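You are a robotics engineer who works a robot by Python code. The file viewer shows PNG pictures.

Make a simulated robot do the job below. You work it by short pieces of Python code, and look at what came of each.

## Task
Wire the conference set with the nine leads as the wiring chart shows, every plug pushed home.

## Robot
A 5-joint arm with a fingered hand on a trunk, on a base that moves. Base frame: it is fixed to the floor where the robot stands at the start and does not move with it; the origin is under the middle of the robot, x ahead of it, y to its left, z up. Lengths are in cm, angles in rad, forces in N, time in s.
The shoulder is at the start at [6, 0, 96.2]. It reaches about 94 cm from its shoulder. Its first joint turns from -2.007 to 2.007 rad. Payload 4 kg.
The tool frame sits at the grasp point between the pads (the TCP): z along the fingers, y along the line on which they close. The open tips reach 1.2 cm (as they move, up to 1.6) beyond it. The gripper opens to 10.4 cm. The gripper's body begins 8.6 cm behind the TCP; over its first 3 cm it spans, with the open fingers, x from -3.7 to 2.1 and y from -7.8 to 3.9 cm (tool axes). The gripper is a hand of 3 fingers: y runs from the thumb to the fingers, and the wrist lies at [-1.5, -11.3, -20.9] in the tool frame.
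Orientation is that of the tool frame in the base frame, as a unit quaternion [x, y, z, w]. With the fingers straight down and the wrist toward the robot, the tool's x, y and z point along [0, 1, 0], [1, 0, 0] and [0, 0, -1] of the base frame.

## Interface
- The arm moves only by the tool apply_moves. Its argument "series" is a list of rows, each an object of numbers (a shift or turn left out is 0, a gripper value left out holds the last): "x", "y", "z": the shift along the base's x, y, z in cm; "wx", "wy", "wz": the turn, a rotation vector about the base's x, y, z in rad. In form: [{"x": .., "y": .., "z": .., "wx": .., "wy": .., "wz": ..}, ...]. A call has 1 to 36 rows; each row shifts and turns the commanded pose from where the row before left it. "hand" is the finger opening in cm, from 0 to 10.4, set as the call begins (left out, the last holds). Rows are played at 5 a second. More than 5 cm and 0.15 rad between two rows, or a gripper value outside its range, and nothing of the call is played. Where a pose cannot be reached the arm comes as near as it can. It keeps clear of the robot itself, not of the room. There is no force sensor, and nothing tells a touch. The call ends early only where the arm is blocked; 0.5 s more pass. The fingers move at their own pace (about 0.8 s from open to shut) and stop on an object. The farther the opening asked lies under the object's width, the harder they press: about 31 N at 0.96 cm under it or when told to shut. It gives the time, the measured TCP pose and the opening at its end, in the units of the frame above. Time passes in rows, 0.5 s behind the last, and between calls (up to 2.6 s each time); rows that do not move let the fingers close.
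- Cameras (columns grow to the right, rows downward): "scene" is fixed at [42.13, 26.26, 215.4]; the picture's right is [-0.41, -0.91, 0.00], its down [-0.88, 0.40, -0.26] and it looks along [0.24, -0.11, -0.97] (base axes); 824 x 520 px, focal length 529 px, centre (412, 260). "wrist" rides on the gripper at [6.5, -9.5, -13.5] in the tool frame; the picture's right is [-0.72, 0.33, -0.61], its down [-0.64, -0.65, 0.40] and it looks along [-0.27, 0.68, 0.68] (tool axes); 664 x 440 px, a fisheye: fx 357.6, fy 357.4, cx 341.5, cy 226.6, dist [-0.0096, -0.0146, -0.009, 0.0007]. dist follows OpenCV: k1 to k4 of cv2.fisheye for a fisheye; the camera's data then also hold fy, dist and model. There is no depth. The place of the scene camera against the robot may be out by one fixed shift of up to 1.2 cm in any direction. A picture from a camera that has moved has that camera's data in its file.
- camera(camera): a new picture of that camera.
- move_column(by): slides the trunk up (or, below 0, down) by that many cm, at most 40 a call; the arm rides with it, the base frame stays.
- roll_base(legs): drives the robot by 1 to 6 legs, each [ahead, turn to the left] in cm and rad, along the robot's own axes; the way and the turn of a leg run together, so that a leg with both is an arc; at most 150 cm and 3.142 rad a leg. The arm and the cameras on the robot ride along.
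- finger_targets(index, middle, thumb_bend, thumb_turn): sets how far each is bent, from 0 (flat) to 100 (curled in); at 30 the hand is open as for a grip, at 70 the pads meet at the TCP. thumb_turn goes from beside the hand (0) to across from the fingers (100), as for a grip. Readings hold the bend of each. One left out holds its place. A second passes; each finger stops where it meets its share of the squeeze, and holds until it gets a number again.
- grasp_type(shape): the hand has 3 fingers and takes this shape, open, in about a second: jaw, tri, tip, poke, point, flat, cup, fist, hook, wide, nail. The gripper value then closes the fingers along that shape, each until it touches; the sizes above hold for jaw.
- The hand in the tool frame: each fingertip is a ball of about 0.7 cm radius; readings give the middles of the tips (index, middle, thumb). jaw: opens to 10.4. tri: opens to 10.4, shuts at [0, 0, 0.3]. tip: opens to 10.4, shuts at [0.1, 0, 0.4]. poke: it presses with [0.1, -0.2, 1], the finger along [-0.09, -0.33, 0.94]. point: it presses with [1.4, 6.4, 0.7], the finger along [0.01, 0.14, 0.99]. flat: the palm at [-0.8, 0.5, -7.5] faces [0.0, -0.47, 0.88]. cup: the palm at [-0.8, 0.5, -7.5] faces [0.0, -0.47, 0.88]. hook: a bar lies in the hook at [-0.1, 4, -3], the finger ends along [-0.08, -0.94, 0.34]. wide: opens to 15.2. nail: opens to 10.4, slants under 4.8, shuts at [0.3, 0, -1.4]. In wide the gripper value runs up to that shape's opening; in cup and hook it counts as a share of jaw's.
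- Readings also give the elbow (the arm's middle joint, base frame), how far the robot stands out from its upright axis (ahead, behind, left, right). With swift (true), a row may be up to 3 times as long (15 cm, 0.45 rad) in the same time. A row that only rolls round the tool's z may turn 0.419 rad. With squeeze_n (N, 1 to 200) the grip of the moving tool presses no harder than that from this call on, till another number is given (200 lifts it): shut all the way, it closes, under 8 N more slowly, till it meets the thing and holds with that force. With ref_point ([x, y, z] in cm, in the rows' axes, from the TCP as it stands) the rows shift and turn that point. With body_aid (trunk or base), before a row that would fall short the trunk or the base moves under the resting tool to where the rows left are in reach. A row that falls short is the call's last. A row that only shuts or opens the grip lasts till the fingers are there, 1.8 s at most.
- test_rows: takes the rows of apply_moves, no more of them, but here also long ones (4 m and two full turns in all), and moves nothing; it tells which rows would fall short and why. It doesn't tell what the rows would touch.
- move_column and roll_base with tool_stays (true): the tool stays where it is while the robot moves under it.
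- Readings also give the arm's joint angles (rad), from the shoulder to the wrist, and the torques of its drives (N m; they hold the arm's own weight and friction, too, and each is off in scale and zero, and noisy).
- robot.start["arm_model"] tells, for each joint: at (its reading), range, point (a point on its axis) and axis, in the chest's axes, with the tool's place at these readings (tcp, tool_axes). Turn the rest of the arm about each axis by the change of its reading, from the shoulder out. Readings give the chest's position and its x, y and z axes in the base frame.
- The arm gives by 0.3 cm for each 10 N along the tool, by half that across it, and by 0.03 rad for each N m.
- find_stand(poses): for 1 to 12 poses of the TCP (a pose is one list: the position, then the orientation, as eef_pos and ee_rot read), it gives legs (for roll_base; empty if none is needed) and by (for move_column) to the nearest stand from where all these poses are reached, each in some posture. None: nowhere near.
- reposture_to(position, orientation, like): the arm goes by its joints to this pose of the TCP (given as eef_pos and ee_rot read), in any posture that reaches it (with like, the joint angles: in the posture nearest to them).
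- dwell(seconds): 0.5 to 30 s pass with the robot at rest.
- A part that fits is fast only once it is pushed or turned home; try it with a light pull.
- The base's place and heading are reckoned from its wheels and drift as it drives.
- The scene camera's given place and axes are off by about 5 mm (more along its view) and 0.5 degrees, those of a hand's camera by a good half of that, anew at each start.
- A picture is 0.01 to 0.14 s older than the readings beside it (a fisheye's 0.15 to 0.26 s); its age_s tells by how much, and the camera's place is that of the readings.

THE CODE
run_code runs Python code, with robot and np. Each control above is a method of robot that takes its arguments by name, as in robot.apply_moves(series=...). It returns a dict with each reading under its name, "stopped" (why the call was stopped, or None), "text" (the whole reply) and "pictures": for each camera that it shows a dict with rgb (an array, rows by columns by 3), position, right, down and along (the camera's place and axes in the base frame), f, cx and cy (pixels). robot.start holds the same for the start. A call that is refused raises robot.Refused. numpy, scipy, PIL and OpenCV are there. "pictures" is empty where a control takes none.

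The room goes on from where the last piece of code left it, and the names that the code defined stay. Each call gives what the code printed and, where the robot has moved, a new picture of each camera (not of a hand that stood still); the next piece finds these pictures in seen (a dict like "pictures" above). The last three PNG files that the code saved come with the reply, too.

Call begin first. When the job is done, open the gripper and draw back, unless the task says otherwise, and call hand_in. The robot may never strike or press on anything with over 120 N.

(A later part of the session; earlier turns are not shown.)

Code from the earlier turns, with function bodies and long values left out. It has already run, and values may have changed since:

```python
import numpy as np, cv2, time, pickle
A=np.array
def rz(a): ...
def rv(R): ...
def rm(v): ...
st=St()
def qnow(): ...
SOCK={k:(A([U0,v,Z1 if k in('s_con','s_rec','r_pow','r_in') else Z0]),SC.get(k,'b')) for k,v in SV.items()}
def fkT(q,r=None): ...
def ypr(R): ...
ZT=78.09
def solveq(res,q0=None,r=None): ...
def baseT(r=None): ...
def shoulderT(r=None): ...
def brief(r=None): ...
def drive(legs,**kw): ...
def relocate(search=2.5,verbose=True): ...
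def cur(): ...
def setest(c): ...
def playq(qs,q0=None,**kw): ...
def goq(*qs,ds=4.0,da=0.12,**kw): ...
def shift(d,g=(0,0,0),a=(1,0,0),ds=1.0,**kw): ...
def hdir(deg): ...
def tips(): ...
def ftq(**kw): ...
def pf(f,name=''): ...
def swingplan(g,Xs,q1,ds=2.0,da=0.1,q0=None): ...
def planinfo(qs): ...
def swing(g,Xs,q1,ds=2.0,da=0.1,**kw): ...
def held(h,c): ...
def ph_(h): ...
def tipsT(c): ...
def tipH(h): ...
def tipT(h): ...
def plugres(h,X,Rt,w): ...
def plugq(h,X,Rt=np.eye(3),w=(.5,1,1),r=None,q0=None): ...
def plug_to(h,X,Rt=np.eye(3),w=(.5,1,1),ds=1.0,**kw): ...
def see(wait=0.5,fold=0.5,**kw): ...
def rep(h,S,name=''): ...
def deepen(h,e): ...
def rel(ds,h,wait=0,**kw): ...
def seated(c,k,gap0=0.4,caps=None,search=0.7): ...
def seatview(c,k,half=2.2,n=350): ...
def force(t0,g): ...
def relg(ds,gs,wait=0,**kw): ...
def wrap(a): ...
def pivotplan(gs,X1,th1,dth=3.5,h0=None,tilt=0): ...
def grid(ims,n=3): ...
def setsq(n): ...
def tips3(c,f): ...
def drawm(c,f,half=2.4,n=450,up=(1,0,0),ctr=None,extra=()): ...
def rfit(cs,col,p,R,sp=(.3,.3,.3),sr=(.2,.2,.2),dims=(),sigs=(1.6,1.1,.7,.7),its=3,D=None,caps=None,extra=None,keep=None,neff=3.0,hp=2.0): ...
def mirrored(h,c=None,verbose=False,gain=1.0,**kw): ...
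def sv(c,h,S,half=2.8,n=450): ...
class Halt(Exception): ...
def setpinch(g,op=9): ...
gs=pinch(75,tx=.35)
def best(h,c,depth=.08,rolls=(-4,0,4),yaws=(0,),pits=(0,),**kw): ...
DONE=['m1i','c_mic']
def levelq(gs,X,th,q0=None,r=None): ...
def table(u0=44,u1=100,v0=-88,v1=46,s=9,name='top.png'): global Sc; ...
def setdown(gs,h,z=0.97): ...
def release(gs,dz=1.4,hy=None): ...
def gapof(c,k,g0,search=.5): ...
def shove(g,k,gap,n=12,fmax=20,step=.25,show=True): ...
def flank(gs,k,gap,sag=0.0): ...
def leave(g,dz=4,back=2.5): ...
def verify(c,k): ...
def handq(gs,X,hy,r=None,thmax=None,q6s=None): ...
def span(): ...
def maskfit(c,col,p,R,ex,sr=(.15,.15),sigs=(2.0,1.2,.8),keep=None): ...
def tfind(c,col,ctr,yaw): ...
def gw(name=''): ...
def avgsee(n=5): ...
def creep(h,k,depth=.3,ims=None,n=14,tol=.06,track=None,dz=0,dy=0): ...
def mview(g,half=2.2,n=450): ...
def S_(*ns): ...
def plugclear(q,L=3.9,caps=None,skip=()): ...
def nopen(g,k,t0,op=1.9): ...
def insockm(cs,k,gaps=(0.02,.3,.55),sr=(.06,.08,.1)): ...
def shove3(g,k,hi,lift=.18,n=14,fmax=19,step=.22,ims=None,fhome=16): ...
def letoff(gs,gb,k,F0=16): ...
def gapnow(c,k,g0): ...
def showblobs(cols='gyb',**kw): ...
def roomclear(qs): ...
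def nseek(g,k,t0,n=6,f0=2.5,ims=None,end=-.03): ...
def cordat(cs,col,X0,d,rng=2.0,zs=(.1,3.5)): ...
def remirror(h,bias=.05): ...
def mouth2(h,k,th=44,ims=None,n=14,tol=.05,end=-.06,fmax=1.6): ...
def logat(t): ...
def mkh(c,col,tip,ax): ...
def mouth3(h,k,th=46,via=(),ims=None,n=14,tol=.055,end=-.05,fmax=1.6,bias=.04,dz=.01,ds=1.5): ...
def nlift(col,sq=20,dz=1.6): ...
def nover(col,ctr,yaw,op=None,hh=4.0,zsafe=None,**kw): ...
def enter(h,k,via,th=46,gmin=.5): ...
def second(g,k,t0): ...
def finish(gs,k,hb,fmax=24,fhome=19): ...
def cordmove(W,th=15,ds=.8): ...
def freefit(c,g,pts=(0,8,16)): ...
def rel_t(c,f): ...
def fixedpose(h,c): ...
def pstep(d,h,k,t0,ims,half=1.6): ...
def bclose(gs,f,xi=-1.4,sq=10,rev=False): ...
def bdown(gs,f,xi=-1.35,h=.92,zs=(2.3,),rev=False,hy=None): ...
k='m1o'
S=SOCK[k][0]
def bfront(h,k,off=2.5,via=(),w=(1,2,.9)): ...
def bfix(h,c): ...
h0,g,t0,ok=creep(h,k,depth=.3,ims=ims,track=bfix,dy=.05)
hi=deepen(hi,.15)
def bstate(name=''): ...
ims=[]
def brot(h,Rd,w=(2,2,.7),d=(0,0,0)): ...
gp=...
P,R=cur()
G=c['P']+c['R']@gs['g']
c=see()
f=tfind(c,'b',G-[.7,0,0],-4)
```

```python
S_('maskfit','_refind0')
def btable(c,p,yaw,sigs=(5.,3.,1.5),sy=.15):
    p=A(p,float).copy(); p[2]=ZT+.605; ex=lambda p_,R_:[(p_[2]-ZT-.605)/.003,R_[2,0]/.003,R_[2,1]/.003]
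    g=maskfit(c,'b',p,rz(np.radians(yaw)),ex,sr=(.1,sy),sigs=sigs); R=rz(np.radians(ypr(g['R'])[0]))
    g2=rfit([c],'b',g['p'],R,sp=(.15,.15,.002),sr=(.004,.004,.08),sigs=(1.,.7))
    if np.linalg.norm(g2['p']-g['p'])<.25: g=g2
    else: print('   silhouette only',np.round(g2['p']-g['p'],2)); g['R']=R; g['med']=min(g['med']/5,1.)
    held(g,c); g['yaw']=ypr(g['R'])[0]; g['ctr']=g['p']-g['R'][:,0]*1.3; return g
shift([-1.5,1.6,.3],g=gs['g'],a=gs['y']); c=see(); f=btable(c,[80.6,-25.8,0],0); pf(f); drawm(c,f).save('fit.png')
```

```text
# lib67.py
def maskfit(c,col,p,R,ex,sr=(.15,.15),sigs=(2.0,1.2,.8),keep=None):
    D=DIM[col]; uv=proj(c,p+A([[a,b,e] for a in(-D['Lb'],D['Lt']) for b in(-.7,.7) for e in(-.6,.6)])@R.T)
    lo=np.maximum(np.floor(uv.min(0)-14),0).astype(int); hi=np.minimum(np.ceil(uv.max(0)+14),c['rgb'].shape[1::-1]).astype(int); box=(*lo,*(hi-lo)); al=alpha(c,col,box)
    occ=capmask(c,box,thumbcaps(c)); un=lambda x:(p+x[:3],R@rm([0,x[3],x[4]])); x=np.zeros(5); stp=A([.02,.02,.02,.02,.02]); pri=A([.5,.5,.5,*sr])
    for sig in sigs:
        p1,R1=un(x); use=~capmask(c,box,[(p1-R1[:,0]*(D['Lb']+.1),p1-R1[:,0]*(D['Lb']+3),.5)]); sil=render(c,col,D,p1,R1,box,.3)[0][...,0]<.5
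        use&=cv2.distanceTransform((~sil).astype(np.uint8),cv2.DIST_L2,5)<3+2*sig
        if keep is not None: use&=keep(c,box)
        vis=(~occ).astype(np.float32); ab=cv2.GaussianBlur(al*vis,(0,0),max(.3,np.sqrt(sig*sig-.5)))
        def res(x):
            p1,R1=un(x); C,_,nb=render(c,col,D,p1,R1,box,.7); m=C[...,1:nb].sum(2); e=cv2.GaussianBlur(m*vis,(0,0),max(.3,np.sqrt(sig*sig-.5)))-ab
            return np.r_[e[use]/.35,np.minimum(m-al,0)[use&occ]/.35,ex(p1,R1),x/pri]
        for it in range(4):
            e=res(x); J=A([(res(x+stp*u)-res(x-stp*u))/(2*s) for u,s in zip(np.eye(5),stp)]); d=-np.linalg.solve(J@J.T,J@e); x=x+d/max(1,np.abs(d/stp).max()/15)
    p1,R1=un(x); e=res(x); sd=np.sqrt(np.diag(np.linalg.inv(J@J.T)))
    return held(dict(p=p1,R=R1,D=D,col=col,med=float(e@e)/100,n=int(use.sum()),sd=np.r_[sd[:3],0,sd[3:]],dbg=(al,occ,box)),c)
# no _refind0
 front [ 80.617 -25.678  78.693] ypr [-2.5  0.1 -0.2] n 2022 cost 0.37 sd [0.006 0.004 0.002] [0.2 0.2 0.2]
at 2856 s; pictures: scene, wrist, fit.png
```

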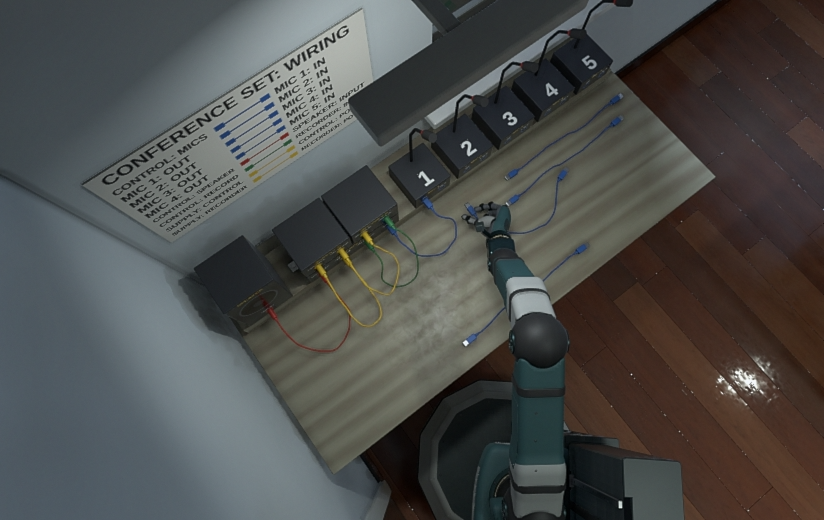

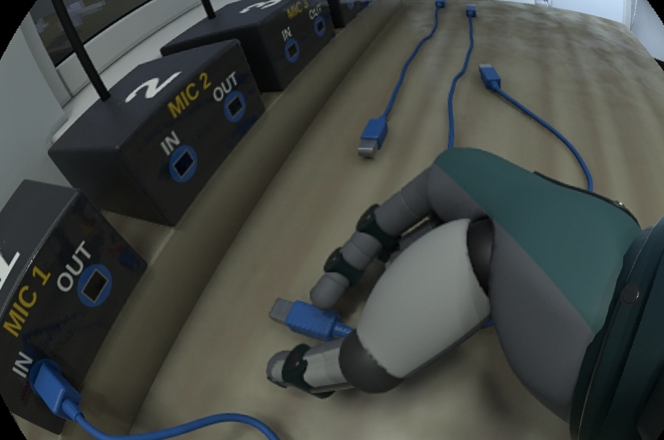

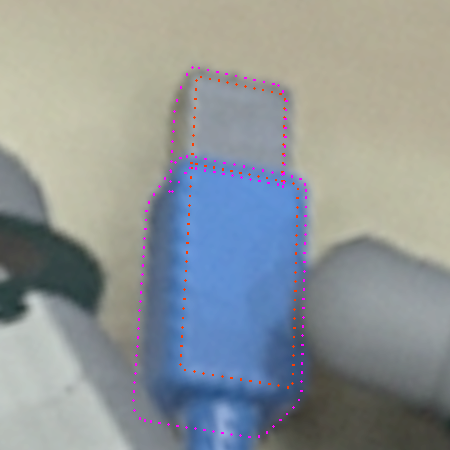

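```python
def bdown(gs,f,xi=-1.35,h=.92,zs=(2.3,),rev=False,hy=None):
    for z in list(zs)+[h]:
        y_=f['yaw']+180*rev if hy is None else hy; X=f['p']+f['R'][:,0]*xi+hdir(y_-90)*0.3; X[2]=ZT+z; q1,e,th,y2=handq(gs,X,y_)
        if e>.05 or np.abs(q1-qnow()).max()>.7: raise Halt('grab pose %s'%q1)
        t0=tq(); swing(gs['g'],[X],q1,ds=1 if z>h else .4); c=see(); f=btable(c,f['p'],f['yaw'],sigs=(3.,1.5),sy=.08)
    F=force(t0,gs['g']); T=A(tips3(c,f)); print('down: yaw %.1f mismatch %.1f lean %.1f'%(f['yaw'],wrap(y2-f['yaw']-180*rev),th),'I,T',T[[0,2]].tolist(),'F',np.round(F,1),'cost %.2f'%f['med'])
    if f['med']>.9 or T[0,2]>.6 or abs(abs(T[0,1])-1.65)>.45: drawm(c,f).save('halt.png'); raise Halt('down')
    f['c']=c; f['t0']=t0; return f
f=bdown(gs,f,xi=-1.9,h=.85,hy=-4)
c=f['c']; dz=ZT+.84-tipsT(c)[0,2]; print(dz)
if dz<-.04: shift([0,0,max(dz,-.25)],g=gs['g'],a=gs['y'],ds=.2); c=see(); f=btable(c,f['p'],f['yaw'],sigs=(2.,1.5),sy=.05); print(tips3(c,f),force(f['t0'] if 't0' in f else tq(),gs['g']))
h=bclose(gs,f,xi=-1.9); ims=[drawm(h['c'],h)]
for sq in (16,24):
    setsq(sq); ftq(thumb_bend=gs['tb']+14); c=see(); gw('sq %d'%sq); h=best(h,c,depth=.05); ph_(h); ims.append(drawm(c,h))
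    if span()<2.0 or abs(tips()[2,0]-.35)>.5: break
grid(ims,3).save('fit.png')
```

```text
down: yaw -1.0 mismatch -3.0 lean 44.9 I,T [[-1.96, -1.62, 0.33], [-1.95, 2.29, 0.54]] F [-0.4  0.2  0.3] cost 0.21
-0.10413900681245991
[[-2.03, -1.63, 0.3], [-6.98, -2.26, 2.96], [-2.02, 2.28, 0.5]] [0. 0. 0.]
closed width 1.47 bend [75.0, 100.0, 57.0, 99.0] [ 0.68 -0.28 -0.39] [ 0.26 -2.99  0.56] span 2.90
  held: tip [ 2.364 -1.208  2.545] axis [0.696 0.099 0.712] theta 42.7 side 22.2 ypr [-1.7  0.4 -4.4] cost 0.16 I,M,T [[-1.86, -1.42, 0.49], [-6.92, -2.15, 3.06], [-1.75, 1.47, 0.28]]
sq 16 width 1.3 bend [74.0, 100.0, 68.0, 99.0] [ 0.59 -0.2  -0.31] [ 0.28 -2.8   0.53] span 2.75
  held: tip [ 2.367 -1.143  2.542] axis [0.682 0.083 0.727] theta 43.6 side 23.8 ypr [-0.5 -0.5 -3.2] cost 0.23 I,M,T [[-1.9, -1.34, 0.34], [-7.02, -1.86, 2.98], [-1.72, 1.4, 0.2]]
sq 24 width 0.8 bend [72.0, 100.0, 64.0, 100.0] [0.8  0.42 0.02] [ 0.29 -1.81  0.33] span 2.31
  held: tip [ 2.481 -1.226  2.442] axis [ 0.68  -0.166  0.714] theta 33.2 side 30.6 ypr [13.4  2.7 -5.8] cost 0.29 I,M,T [[-1.84, -1.22, 0.12], [-7.02, -0.02, 3.38], [-1.6, 1.07, 0.17]]
at 2871 s; pictures: scene, wrist, fit.png
```

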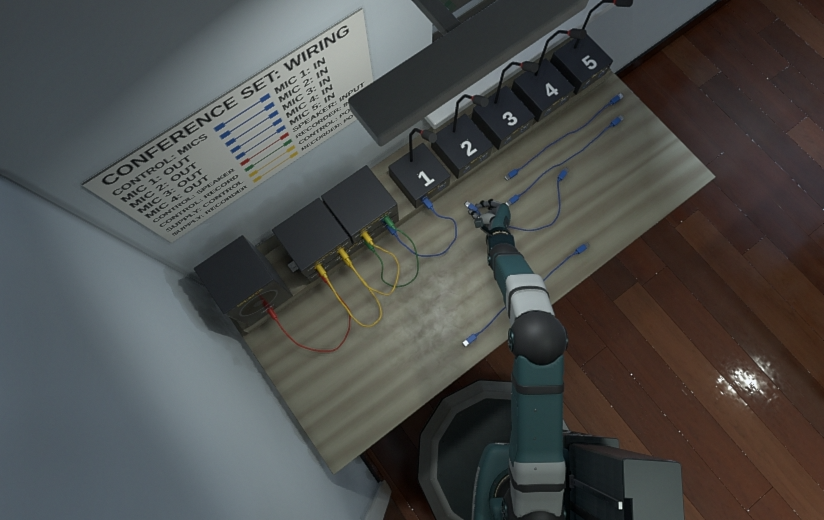

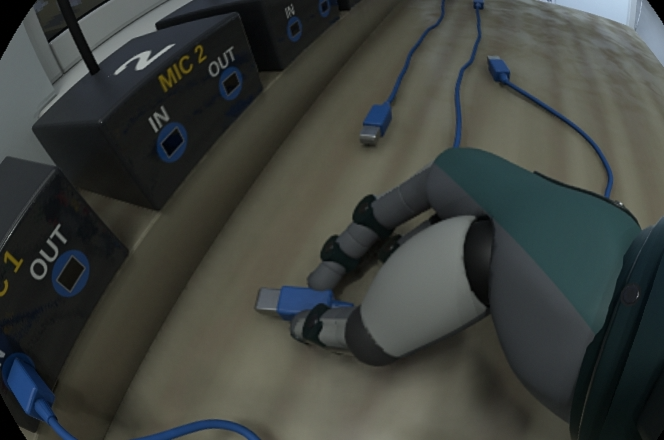

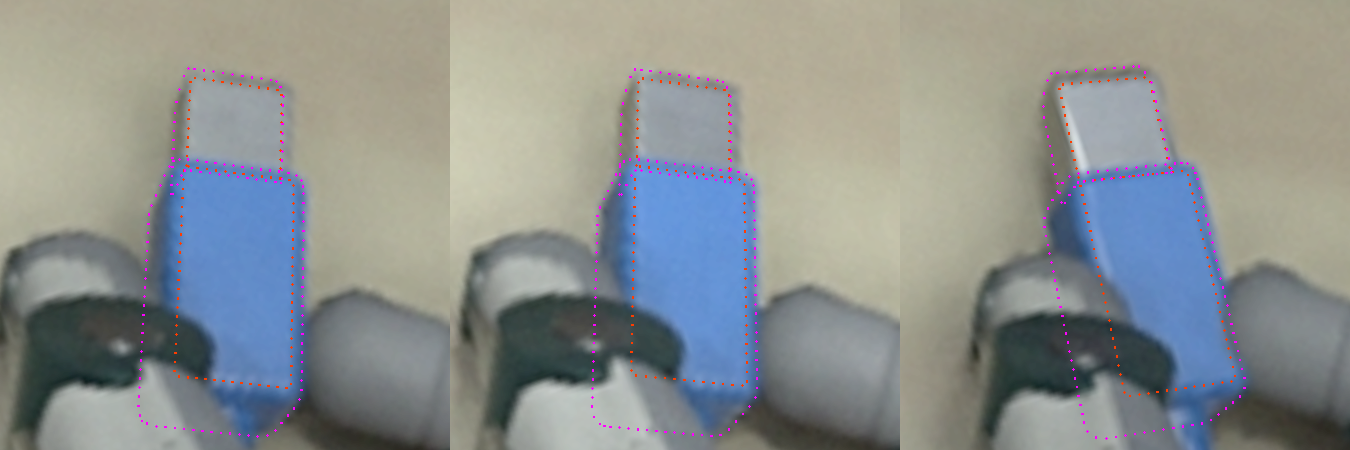

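```python
shift([0,0,.2],g=gs['g'],a=gs['y'],ds=.3); c=see(); gw('raised'); ims=[]
for i in (77,79):
    ftq(index=i); c=see(); gw('index %d'%i); h=best(h,c,depth=.05,yaws=(0,-6)); ph_(h); ims.append(drawm(c,h))
    if span()<2.0: break
grid(ims,3).save('fit.png')
```

```text
raised width 0.8 bend [72.0, 100.0, 64.0, 100.0] [0.8  0.42 0.02] [ 0.22 -1.78  0.42] span 2.31
index 77 width 0.76 bend [72.0, 100.0, 65.0, 99.0] [ 0.28  0.54 -0.01] [ 0.38 -1.76  0.41] span 2.34
  held: tip [ 2.456 -0.556  2.264] axis [0.67  0.056 0.741] theta 45.9 side 29.5 ypr [ 1.3 -1.1  2.6] cost 0.30 I,M,T [[-1.77, -1.25, -0.26], [-6.99, -0.66, 2.87], [-1.52, 1.08, -0.16]]
index 79 width 0.78 bend [72.0, 100.0, 65.0, 100.0] [ 1.06  0.54 -0.03] [ 0.26 -1.53  0.3 ] span 2.24
  held: tip [ 2.478 -1.044  2.434] axis [ 0.595 -0.156  0.789] theta 36.4 side 25.6 ypr [ 14.2  -3.9 -13.2] cost 0.37 I,M,T [[-1.73, -1.17, -0.15], [-7.31, 0.02, 2.51], [-1.62, 1.07, -0.05]]
at 2875 s; pictures: scene, wrist, fit.png
```

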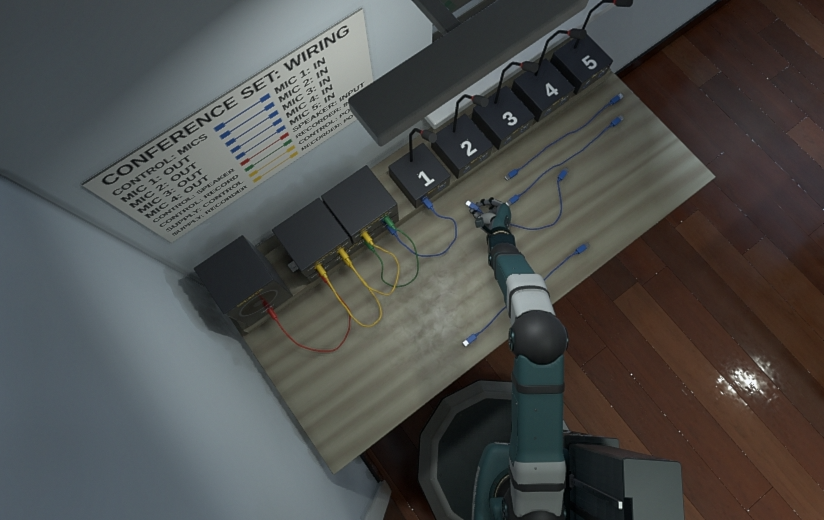

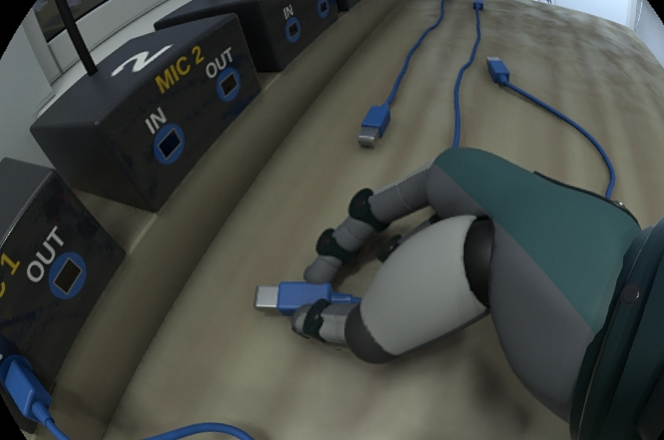

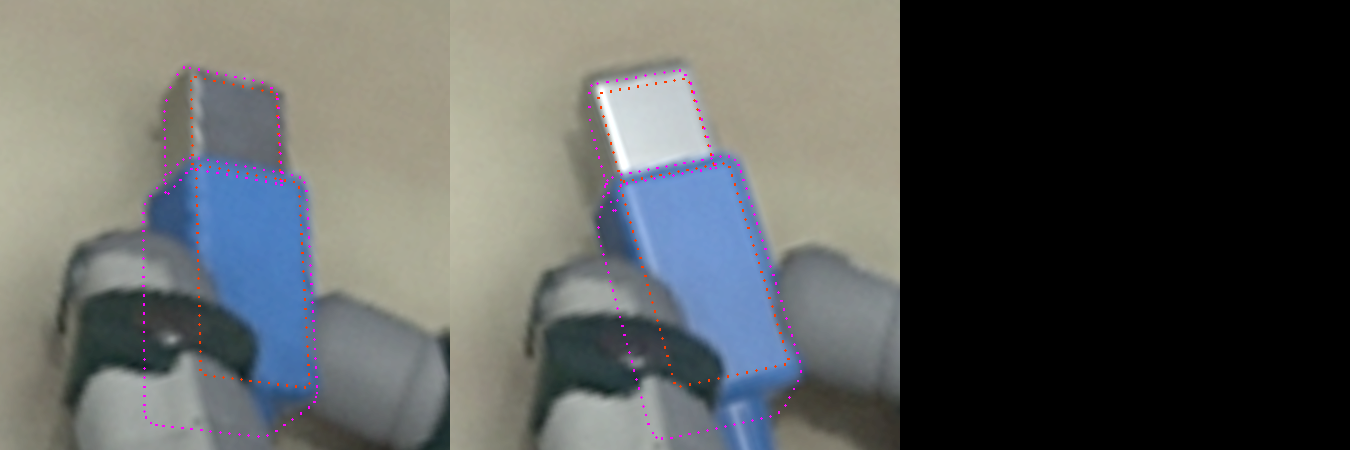

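```python
setsq(10); ftq(thumb_bend=gs['tb']+2); shift([0,0,-.15],g=gs['g'],a=gs['y']); release(gs,dz=1.0); setpinch(gs,10); shift([0,1.2,0],g=gs['g'],a=gs['y']); c=see(); f=btable(c,f['p'],f['yaw']); pf(f)
f=bdown(gs,f,xi=-1.95,h=.92,hy=-4,zs=(1.9,)); h=bclose(gs,f,xi=-1.95)
shift([0,0,.35],g=gs['g'],a=gs['y'],ds=.4); c=see(); gw('up'); ftq(thumb_bend=gs['tb']+12); c=see(); gw('re'); h=best(h,c,depth=.05); ph_(h); drawm(c,h).save('fit.png')
q=qnow(); print(tipT(h)); X=A([86.0,tipT(h)[1],tipT(h)[2]]); q1,e,a=plugq(h,X,w=(1,2,.9),q0=q); print(a,roomclear([q1]),plugclear(q1))
```

```text
front [ 81.115 -25.247  78.693] ypr [ 4.6 -0.  -0.2] n 2567 cost 0.28 sd [0.005 0.003 0.002] [0.2 0.2 0.2]
down: yaw 4.5 mismatch -8.5 lean 45.9 I,T [[-2.25, -1.61, 0.45], [-1.82, 2.29, 0.55]] F [-1.   0.4  0.9] cost 0.21
closed width 1.12 bend [75.0, 100.0, 58.0, 99.0] [ 0.38 -0.37 -0.39] [ 0.5  -2.89  0.4 ] span 2.64
  held: tip [ 2.258 -1.099  2.496] axis [0.677 0.112 0.727] theta 45.2 side 24.0 ypr [-2.3 -0.1 -1.2] cost 0.24 I,M,T [[-1.98, -1.2, 0.35], [-6.89, -1.95, 3.02], [-1.61, 1.41, 0.45]]
up width 1.1 bend [75.0, 100.0, 58.0, 100.0] [ 0.53 -0.41 -0.31] [ 0.17 -2.85  0.42] span 2.57
re width 1.07 bend [74.0, 100.0, 60.0, 98.0] [ 0.67 -0.19 -0.28] [ 0.38 -2.6   0.46] span 2.54
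  held: tip [ 2.451 -0.996  2.412] axis [0.697 0.091 0.711] theta 43.3 side 24.8 ypr [-1.4  1.6 -1.1] cost 0.17 I,M,T [[-1.78, -1.2, 0.37], [-6.91, -1.68, 3.1], [-1.67, 1.33, 0.17]]
[ 82.499 -25.822  79.099]
[ 0.002  0.    -0.001] 6.7 ((7.85, 'm1i'), 'panel 4.52')
at 2893 s; pictures: scene, wrist, fit.png
```

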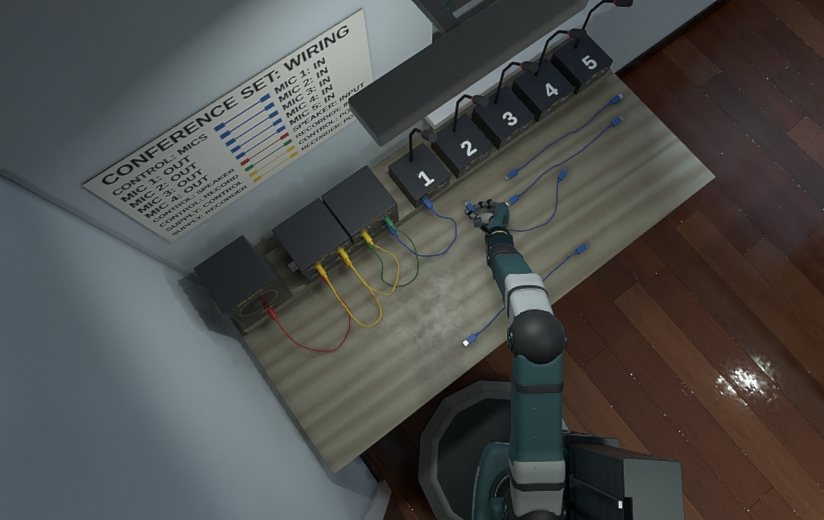

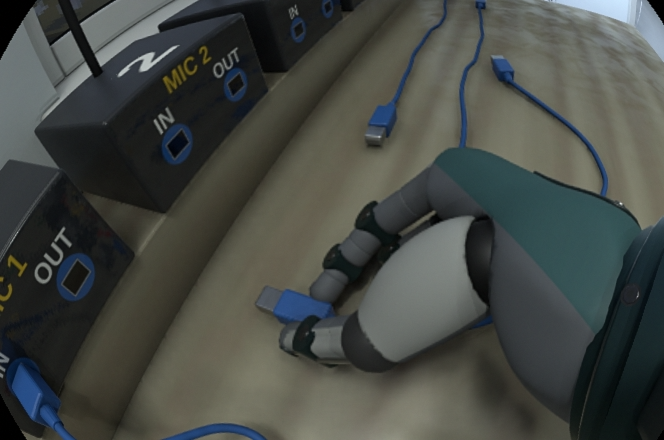

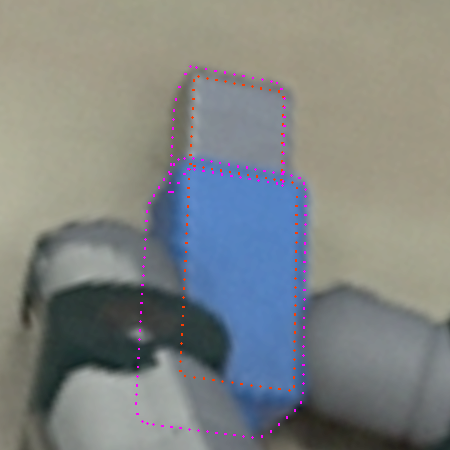

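```python
def bmirror(h,k,via=()):
    S=SOCK[k][0]; h=bfront(h,k,via=via)
    plug_to(h,S-[1.0,0,0],w=(1,2,.9),ds=.6); c=avgsee(3); h=mirrored(h,c,True,sr=(.02,.015,.04)); rep(h,S)
    d=S-tipT(h); rel([[d[0]-.75,d[1],d[2]]],h); c=avgsee(3); h=mirrored(h,c,True,sr=(.015,.012,.04)); rep(h,S); h['tx']=gs['tx']
    grid([sv(c,h,S,half=2.2,n=700),mview(h,2.2,700)],2).save('fit.png'); return h
rel([[0,0,1],[-.3,0,1.5],[-.3,.3,1.5]],h); h=bmirror(h,k,via=[(83,-24,85)]); gw()
```

```text
[1.7 0.2 1. ] rows 5 zmin 81.3 umax 82.9 vmax -12.4 8.6 ((4.26, 'm1i'), 'panel 5.45')
 width 1.07 bend [74.0, 100.0, 60.0, 98.0] [ 0.67 -0.19 -0.28] [ 0.46 -2.53  0.45] span 2.46
 tip-socket [-2.51 -0.02  0.06] ypr [ 0.1  2.5 -1.7] tipH [ 2.53 -0.93  2.31] cost 0.22 tq [  0.76 -14.06  -4.52  -1.24] rings 4
   mirror e 0.19 contrast 12 text -2 at z 88.41 [ 6  6  6  6  6  5  6  8 12 16 16 13  9  6  5  4  4  4  4  4  4]
 tip-socket [-0.89  0.07 -0.16] ypr [1.6 0.5 2.1] tipH [ 2.48 -0.89  2.48] cost 0.20 tq [  0.89 -14.62  -4.75  -1.25] rings 3
   mirror e -0.02 contrast 11 text -1 at z 88.43 [ 6  6  6  5  5  6  9 14 16 13 10  6  5  4  4  4  4  4  4  4  4]
 tip-socket [-0.77  0.01  0.03] ypr [2.2 3.8 2.3] tipH [ 2.58 -0.93  2.43] cost 0.23 tq [  0.75 -14.48  -4.82  -1.19] rings 4
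 width 1.07 bend [74.0, 100.0, 60.0, 98.0] [ 0.67 -0.19 -0.28] [ 0.46 -2.53  0.45] span 2.46
at 2898 s; pictures: scene, wrist, fit.png
```

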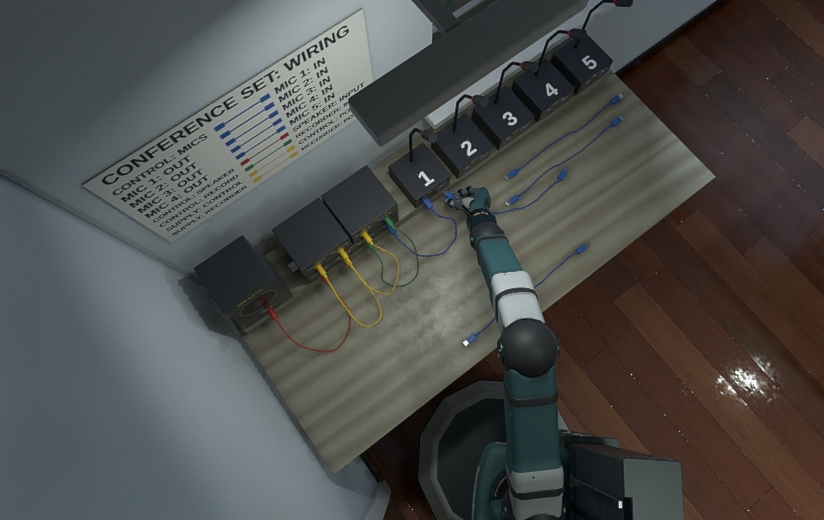

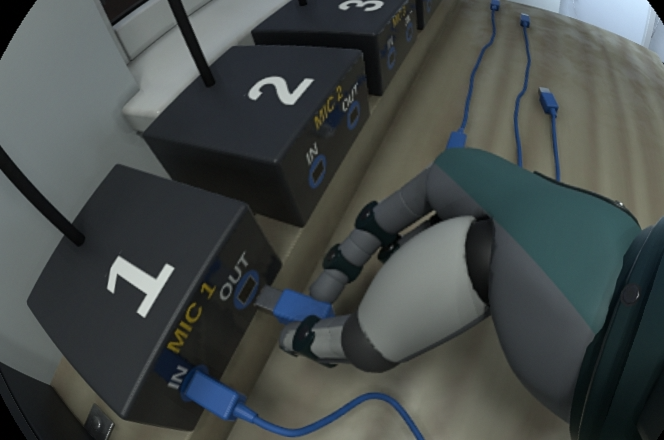

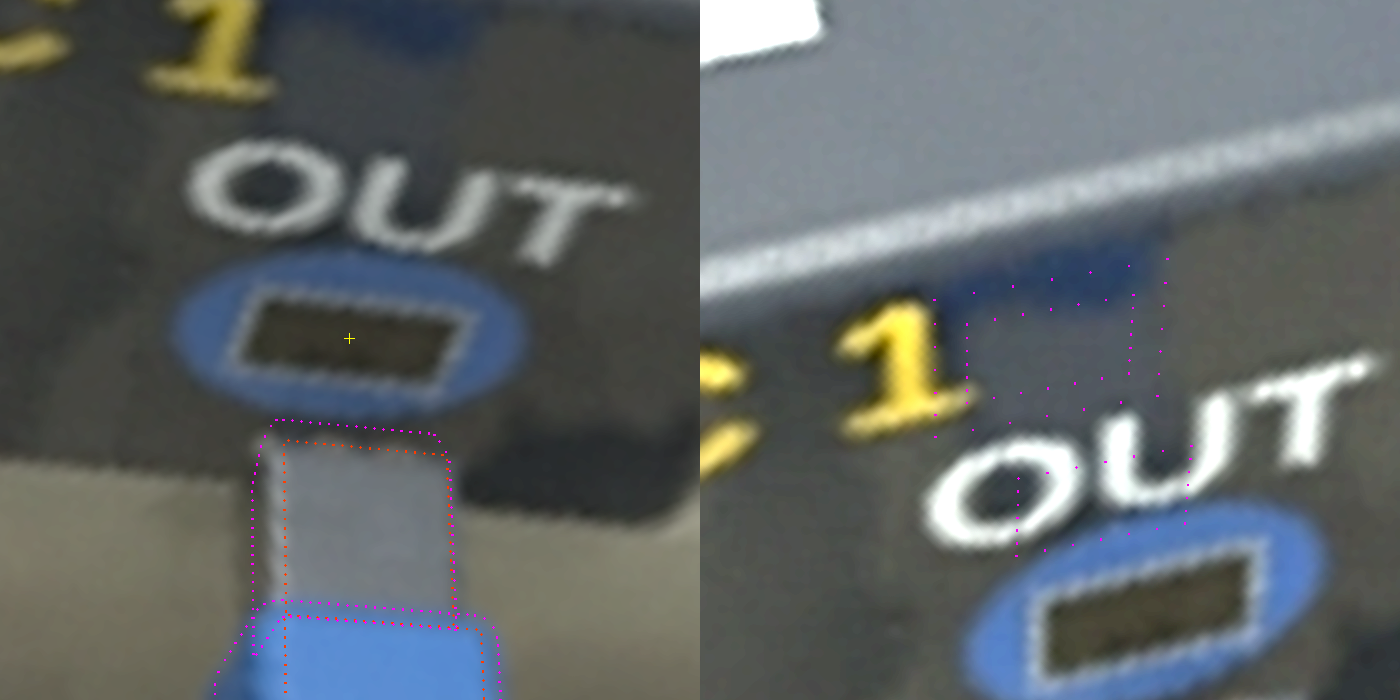

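```python
ims=[]
h0,g,t0,ok=creep(h,k,depth=.16,ims=ims,track=bfix,dy=-.02); hi=h0; st.gap=1.1; ims=ims[-2:]
F=force(t0,tipH(hi)); c,F,gp=bstate('start'); x0=tipsT(c)[[0,2],0].mean()-S[0]+gp
for j in range(6):
    rel([[.13,*np.clip(-F[1:]*.04,-.05,.05)]],hi); c,F,gp=bstate('push')
    if tipsT(c)[[0,2],0].mean()-S[0]+gp>x0+.3 or gp<.4: break
grid(ims[-10:],5).save('push.png')
```

```text
tip-S [-0.46 -0.    0.02] shift in hand [0.01 0.01 0.02] width 1.07 F [ 0.  0. -0.] cost 0.25
  tip-S [-0.17  0.05  0.14] shift in hand [0.01 0.02 0.03] width 1.07 F [ 0.8 -0.4 -0.5] cost 0.27
  tip-S [-0.15  0.04 -0.  ] shift in hand [-0.01  0.01 -0.01] width 1.07 F [-0.1  0.2  0.3] cost 0.24
  tip-S [-0.05 -0.02 -0.  ] shift in hand [-0.    0.02  0.02] width 1.07 F [-0.5  0.1  0.5] cost 0.31
  tip-S [ 0.08 -0.04 -0.01] shift in hand [-0.03  0.   -0.03] width 1.07 F [-0.   0.1  0.2] cost 0.25
  tip-S [ 0.12  0.05 -0.06] shift in hand [-0.05  0.01 -0.06] width 1.07 F [-0.2  0.2  0.4] cost 0.22
start gap 1.24 F [-0.1  0.1  0.3] fingers on body -1.70 w 1.07
push gap 1.11 F [1.6 0.3 0.2] fingers on body -1.72 w 1.06
push gap 1.09 F [1.9 0.4 0.1] fingers on body -1.76 w 1.06
push gap 0.96 F [ 3.5  0.2 -0.3] fingers on body -1.73 w 1.06
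push gap 0.90 F [ 4.8 -0.2 -0.8] fingers on body -1.75 w 1.06
push gap 0.72 F [ 3.   0.1 -0.3] fingers on body -1.74 w 1.06
push gap 0.65 F [ 4.1  0.6 -0. ] fingers on body -1.77 w 1.06
at 2911 s; pictures: scene, wrist, push.png
```

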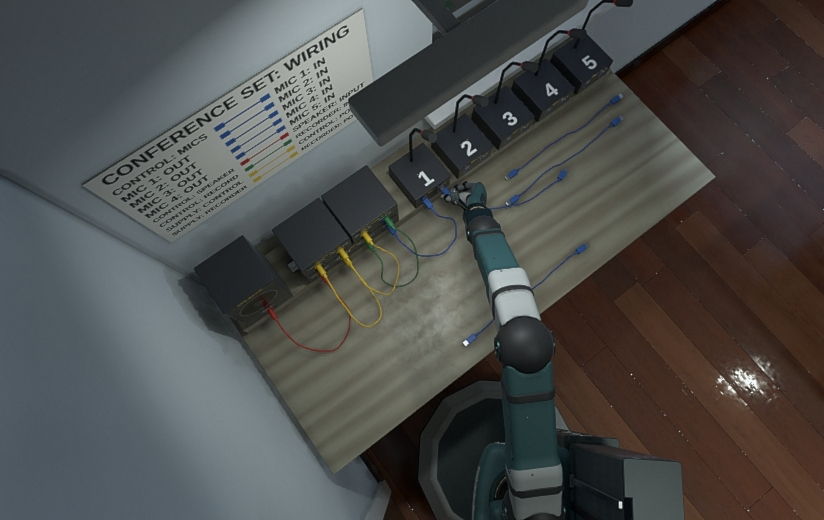

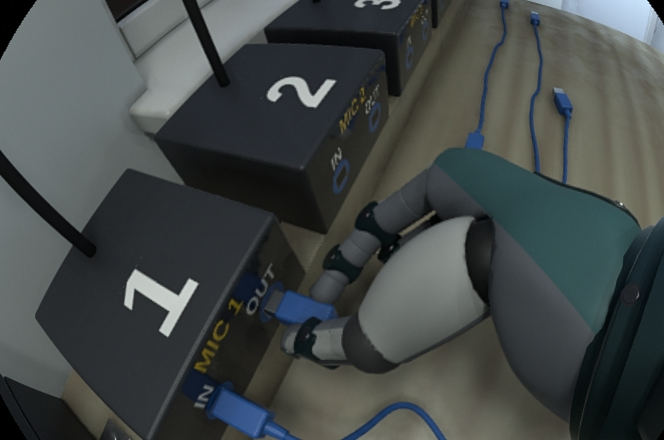

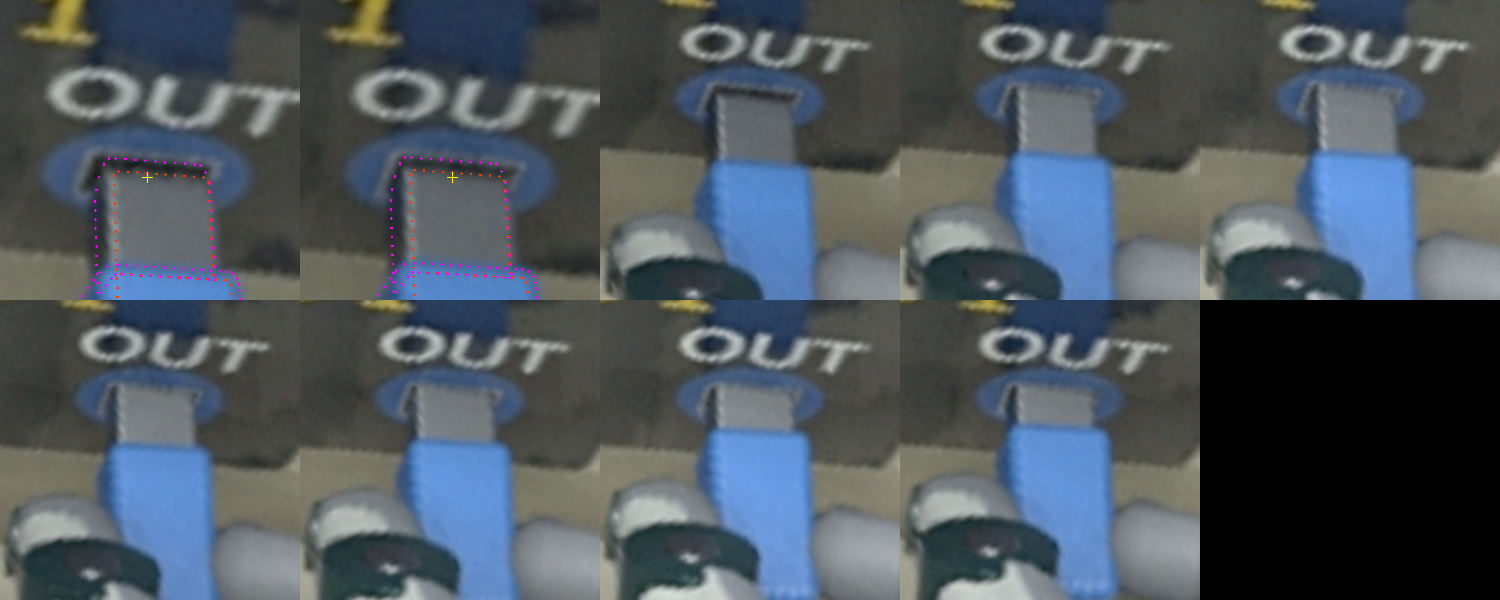

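```python
ims=[]
for j in range(8):
    rel([[.13,*np.clip(-F[1:]*.04,-.05,.05)]],hi); c,F,gp=bstate('push')
    if tipsT(c)[[0,2],0].mean()-S[0]+gp>x0+.35 or gp<.03 or F[0]>11: break
grid(ims[-8:],4).save('push.png')
```

```text
push gap 0.60 F [ 5.5  1.1 -0.3] fingers on body -1.75 w 1.04
push gap 0.55 F [ 5.8  0.7 -0.3] fingers on body -1.63 w 1.05
push gap 0.53 F [ 5.5  1.  -0.2] fingers on body -1.51 w 1.05
push gap 0.52 F [ 6.7  0.7 -0.7] fingers on body -1.46 w 1.05
push gap 0.51 F [ 5.8 -0.2 -0.1] fingers on body -1.35 w 1.05
push gap 0.50 F [ 5.6  0.3 -0.2] fingers on body -1.21 w 1.05
at 2917 s; pictures: scene, wrist, push.png
```

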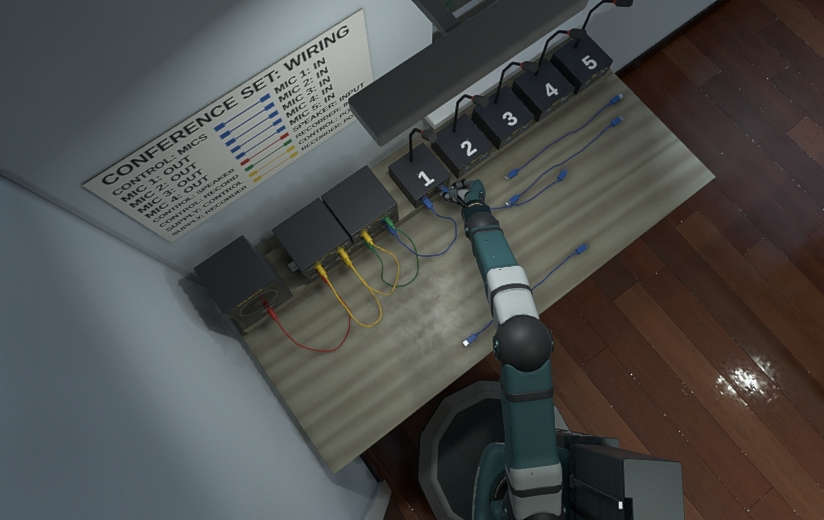

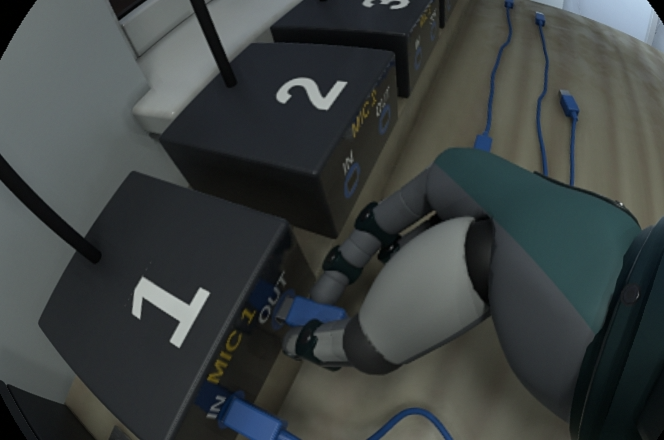

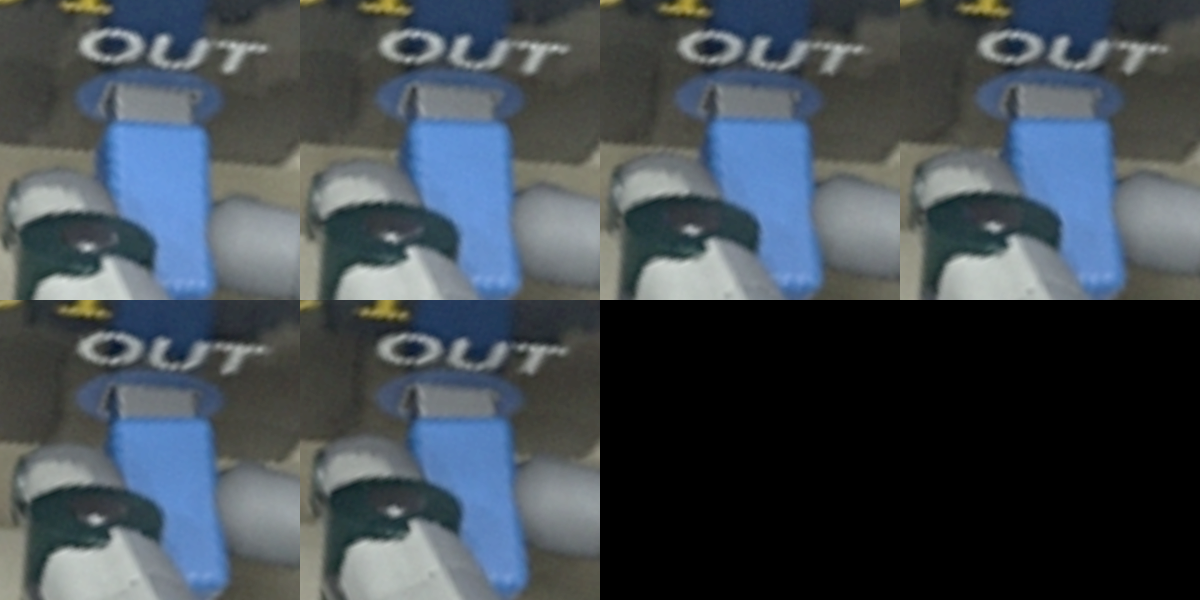

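```python
rel([[-.1,0,0]],hi); gb,gap=flank(gs,k,gp); gap,F=shove(gb,k,gap)
```

```text
free gap 0.49 ypr [-0.8 -1.9 -1.4] cost 0.19 I,T [[-3.92, -2.03, -0.04], [-4.0, 1.62, -0.17]] 
  boot span 1.64
  push gap 0.53 F [4.  1.3 0.2] mid [-4.   -0.22 -0.27] span 1.53
  push gap 0.45 F [7.4 1.6 0.1] mid [-3.84 -0.22 -0.29] span 1.53
  push gap 0.37 F [11.1  1.2 -0.2] mid [-3.78 -0.27 -0.33] span 1.49
  push gap 0.09 F [9.8 1.  0.5] mid [-3.47 -0.25 -0.27] span 1.49
  push gap 0.09 F [14.   2.   0.9] mid [-3.45 -0.26 -0.29] span 1.49
  push gap 0.05 F [16.9  1.4  0.3] mid [-3.36 -0.12 -0.38] span 1.53
at 2934 s; pictures: scene, wrist, push.png
```

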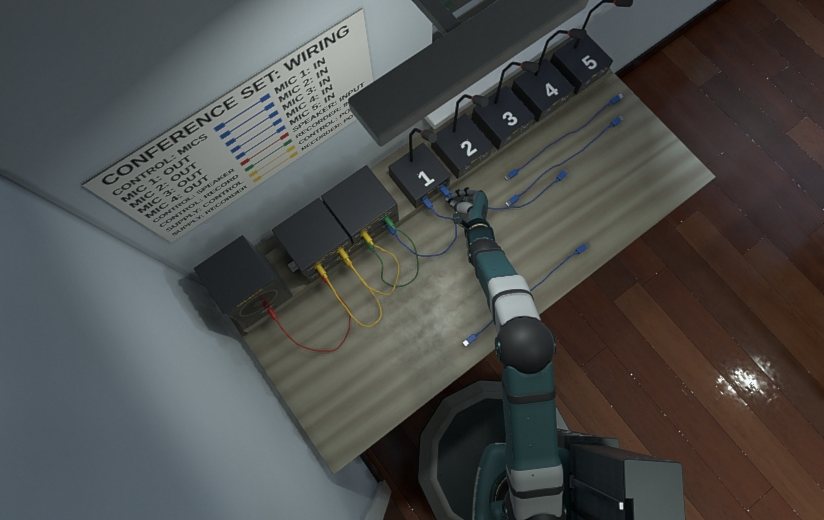

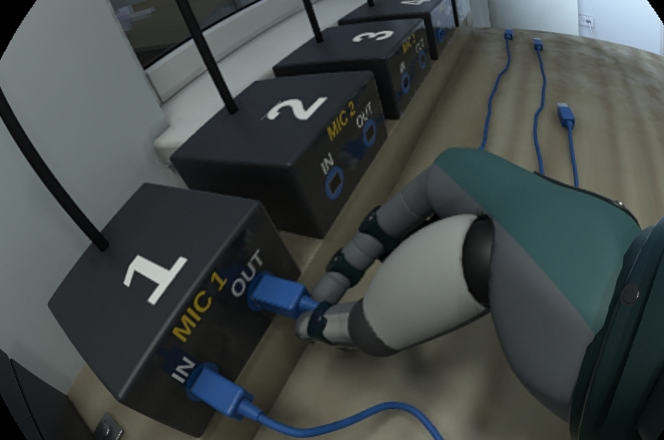

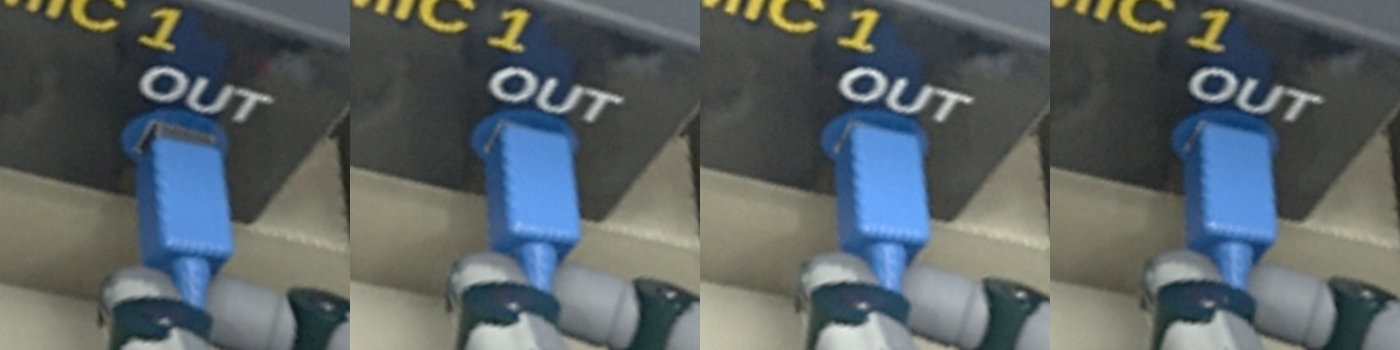

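```python
relg([[.15,.05,.02]],gb); c=see(); print(gapof(c,k,0.05,.3)); c=leave(gb); c=avgsee(3)
for kk in ('m1o','m1i'): print(kk,seated(c,kk,.05,search=.3)); verify(c,kk)
grid([seatview(c,'m1o',2.8,500),seatview(c,'m1i',2.8,500)],2).save('push.png')
table(46,92,-66,-2,s=16)
```

```text
0.06618376935450661
m1o (0.04910400981053013, np.float64(20.675461325887966))
home? m1o gap -0.07 ypr [ 0.2 -0.2  0.2] cost 0.14 I,T [[-5.95, -1.27, 4.93], [-6.04, 2.63, 4.89]] 
m1i (0.12495882561717168, np.float64(25.427312566902913))
home? m1i gap -0.04 ypr [ 1.4  1.8 -0.4] cost 0.17 I,T [[-5.91, -6.8, 5.1], [-5.92, -2.9, 5.09]]
at 2940 s; pictures: scene, wrist, home.png, push.png, top.png
```

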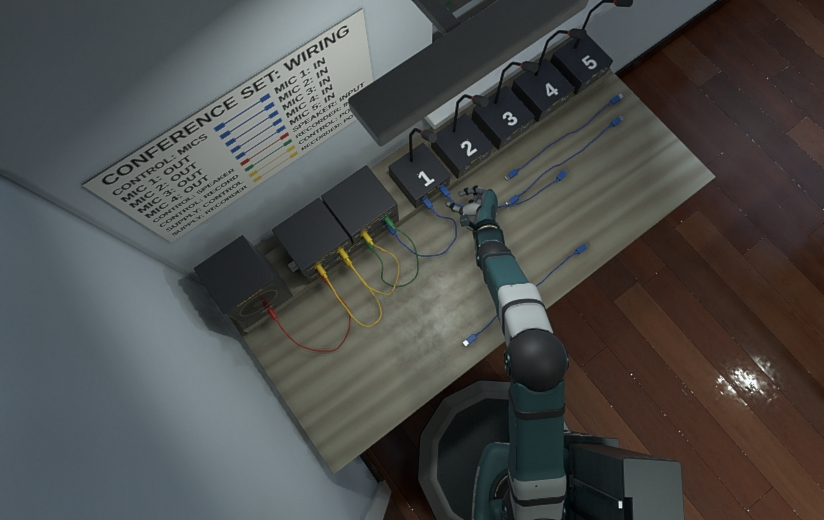

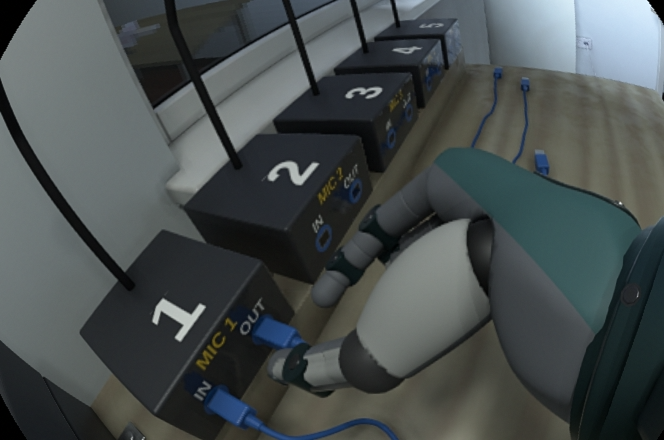

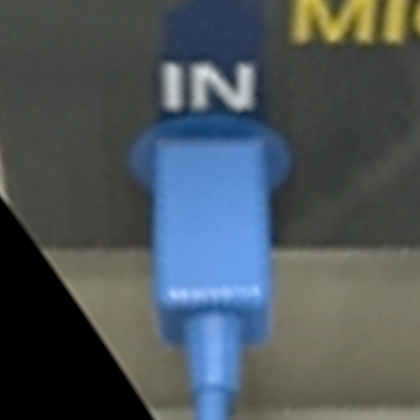

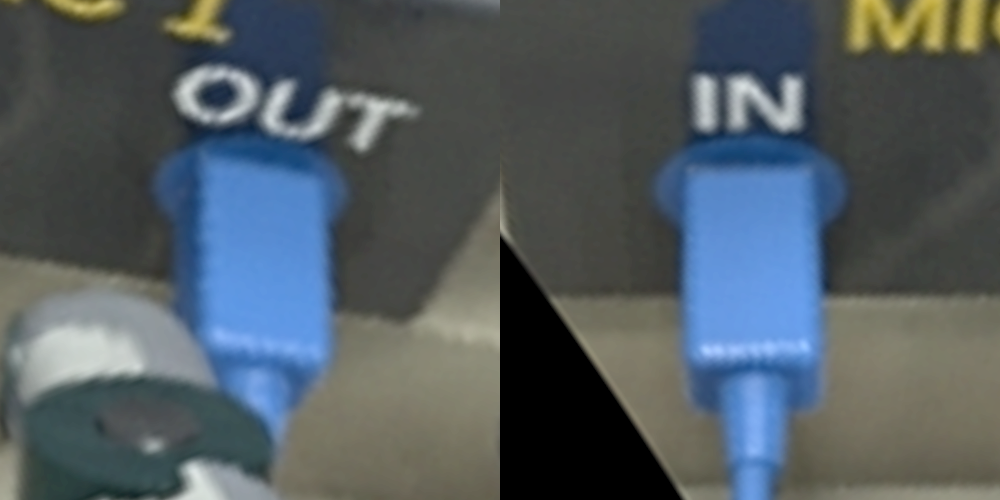

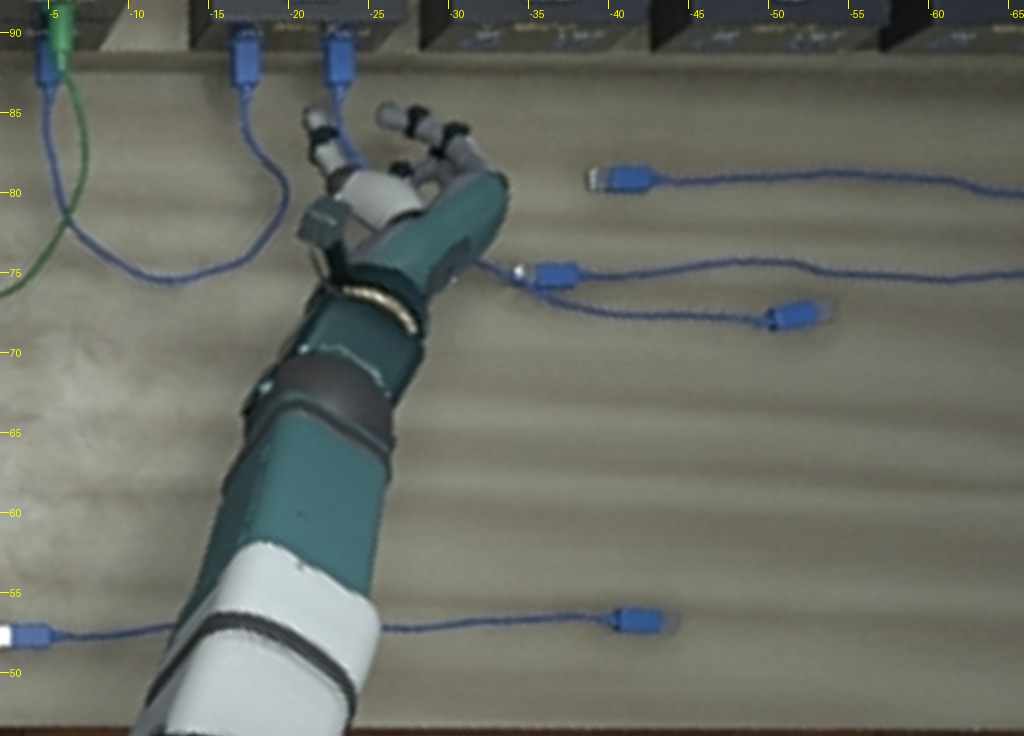

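```python
DONE.append('m1o')
def park(az=-8,rad=52,z=19,th=40):
    s=shoulderT(); P,R=cur(); G=P+R@gs['g']; X=np.r_[s[:2]+rad*hdir(az)[:2],ZT+z]; q1,e=levelq(gs,X,th)
    V=G.copy(); V[2]=max(G[2],ZT+z-5); V[0]=min(G[0],78)
    qs=swingplan(gs['g'],[V,X],q1,ds=3,da=.12); print(planinfo(qs),roomclear(qs)); playq(qs)
def j1to(az):
    q=qnow(); P,R=cur(); d=(P+R@gs['g']-shoulderT())[:2]; q[0]+=np.arctan2(d[1],d[0])-np.radians(az); goq(q)
park(); print(baseT())
drive([[0,-baseT()[1]]]); drive([[17.5-baseT()[0][0],0]]); j1to(-8); print(baseT())
drive([[0,-np.radians(45)]]); j1to(-8)
drive([[0,-np.pi/2-baseT()[1]]]); j1to(-25); print(baseT(),shoulderT())
c=relocate(4); c=relocate(); setest(c); brief()
```

```text
rows 11 zmin 88.9 umax 80.5 vmax 8.4 13.7
(array([14.858,  6.869]), np.float64(0.8567666419465522))
(array([17.91 ,  6.839]), np.float64(0.018766641946552164))
(array([17.61 ,  6.872]), np.float64(-1.5572333580534479)) [ 17.755   0.71  106.065]
relocate 6 rings: shift [ -4.388 -18.846] turn deg 11.87 dz -0.11 rms 15.62
relocate: rings ['m2i']
t 2960.9 T [ 63.973 -31.385  96.222] q [-1.018  0.209  2.272 -0.133  1.162] grip 2.49 base [ 11.958 -12.135] -77.4 chest z 106.09 stopped None
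at 2961 s; pictures: scene, wrist
```

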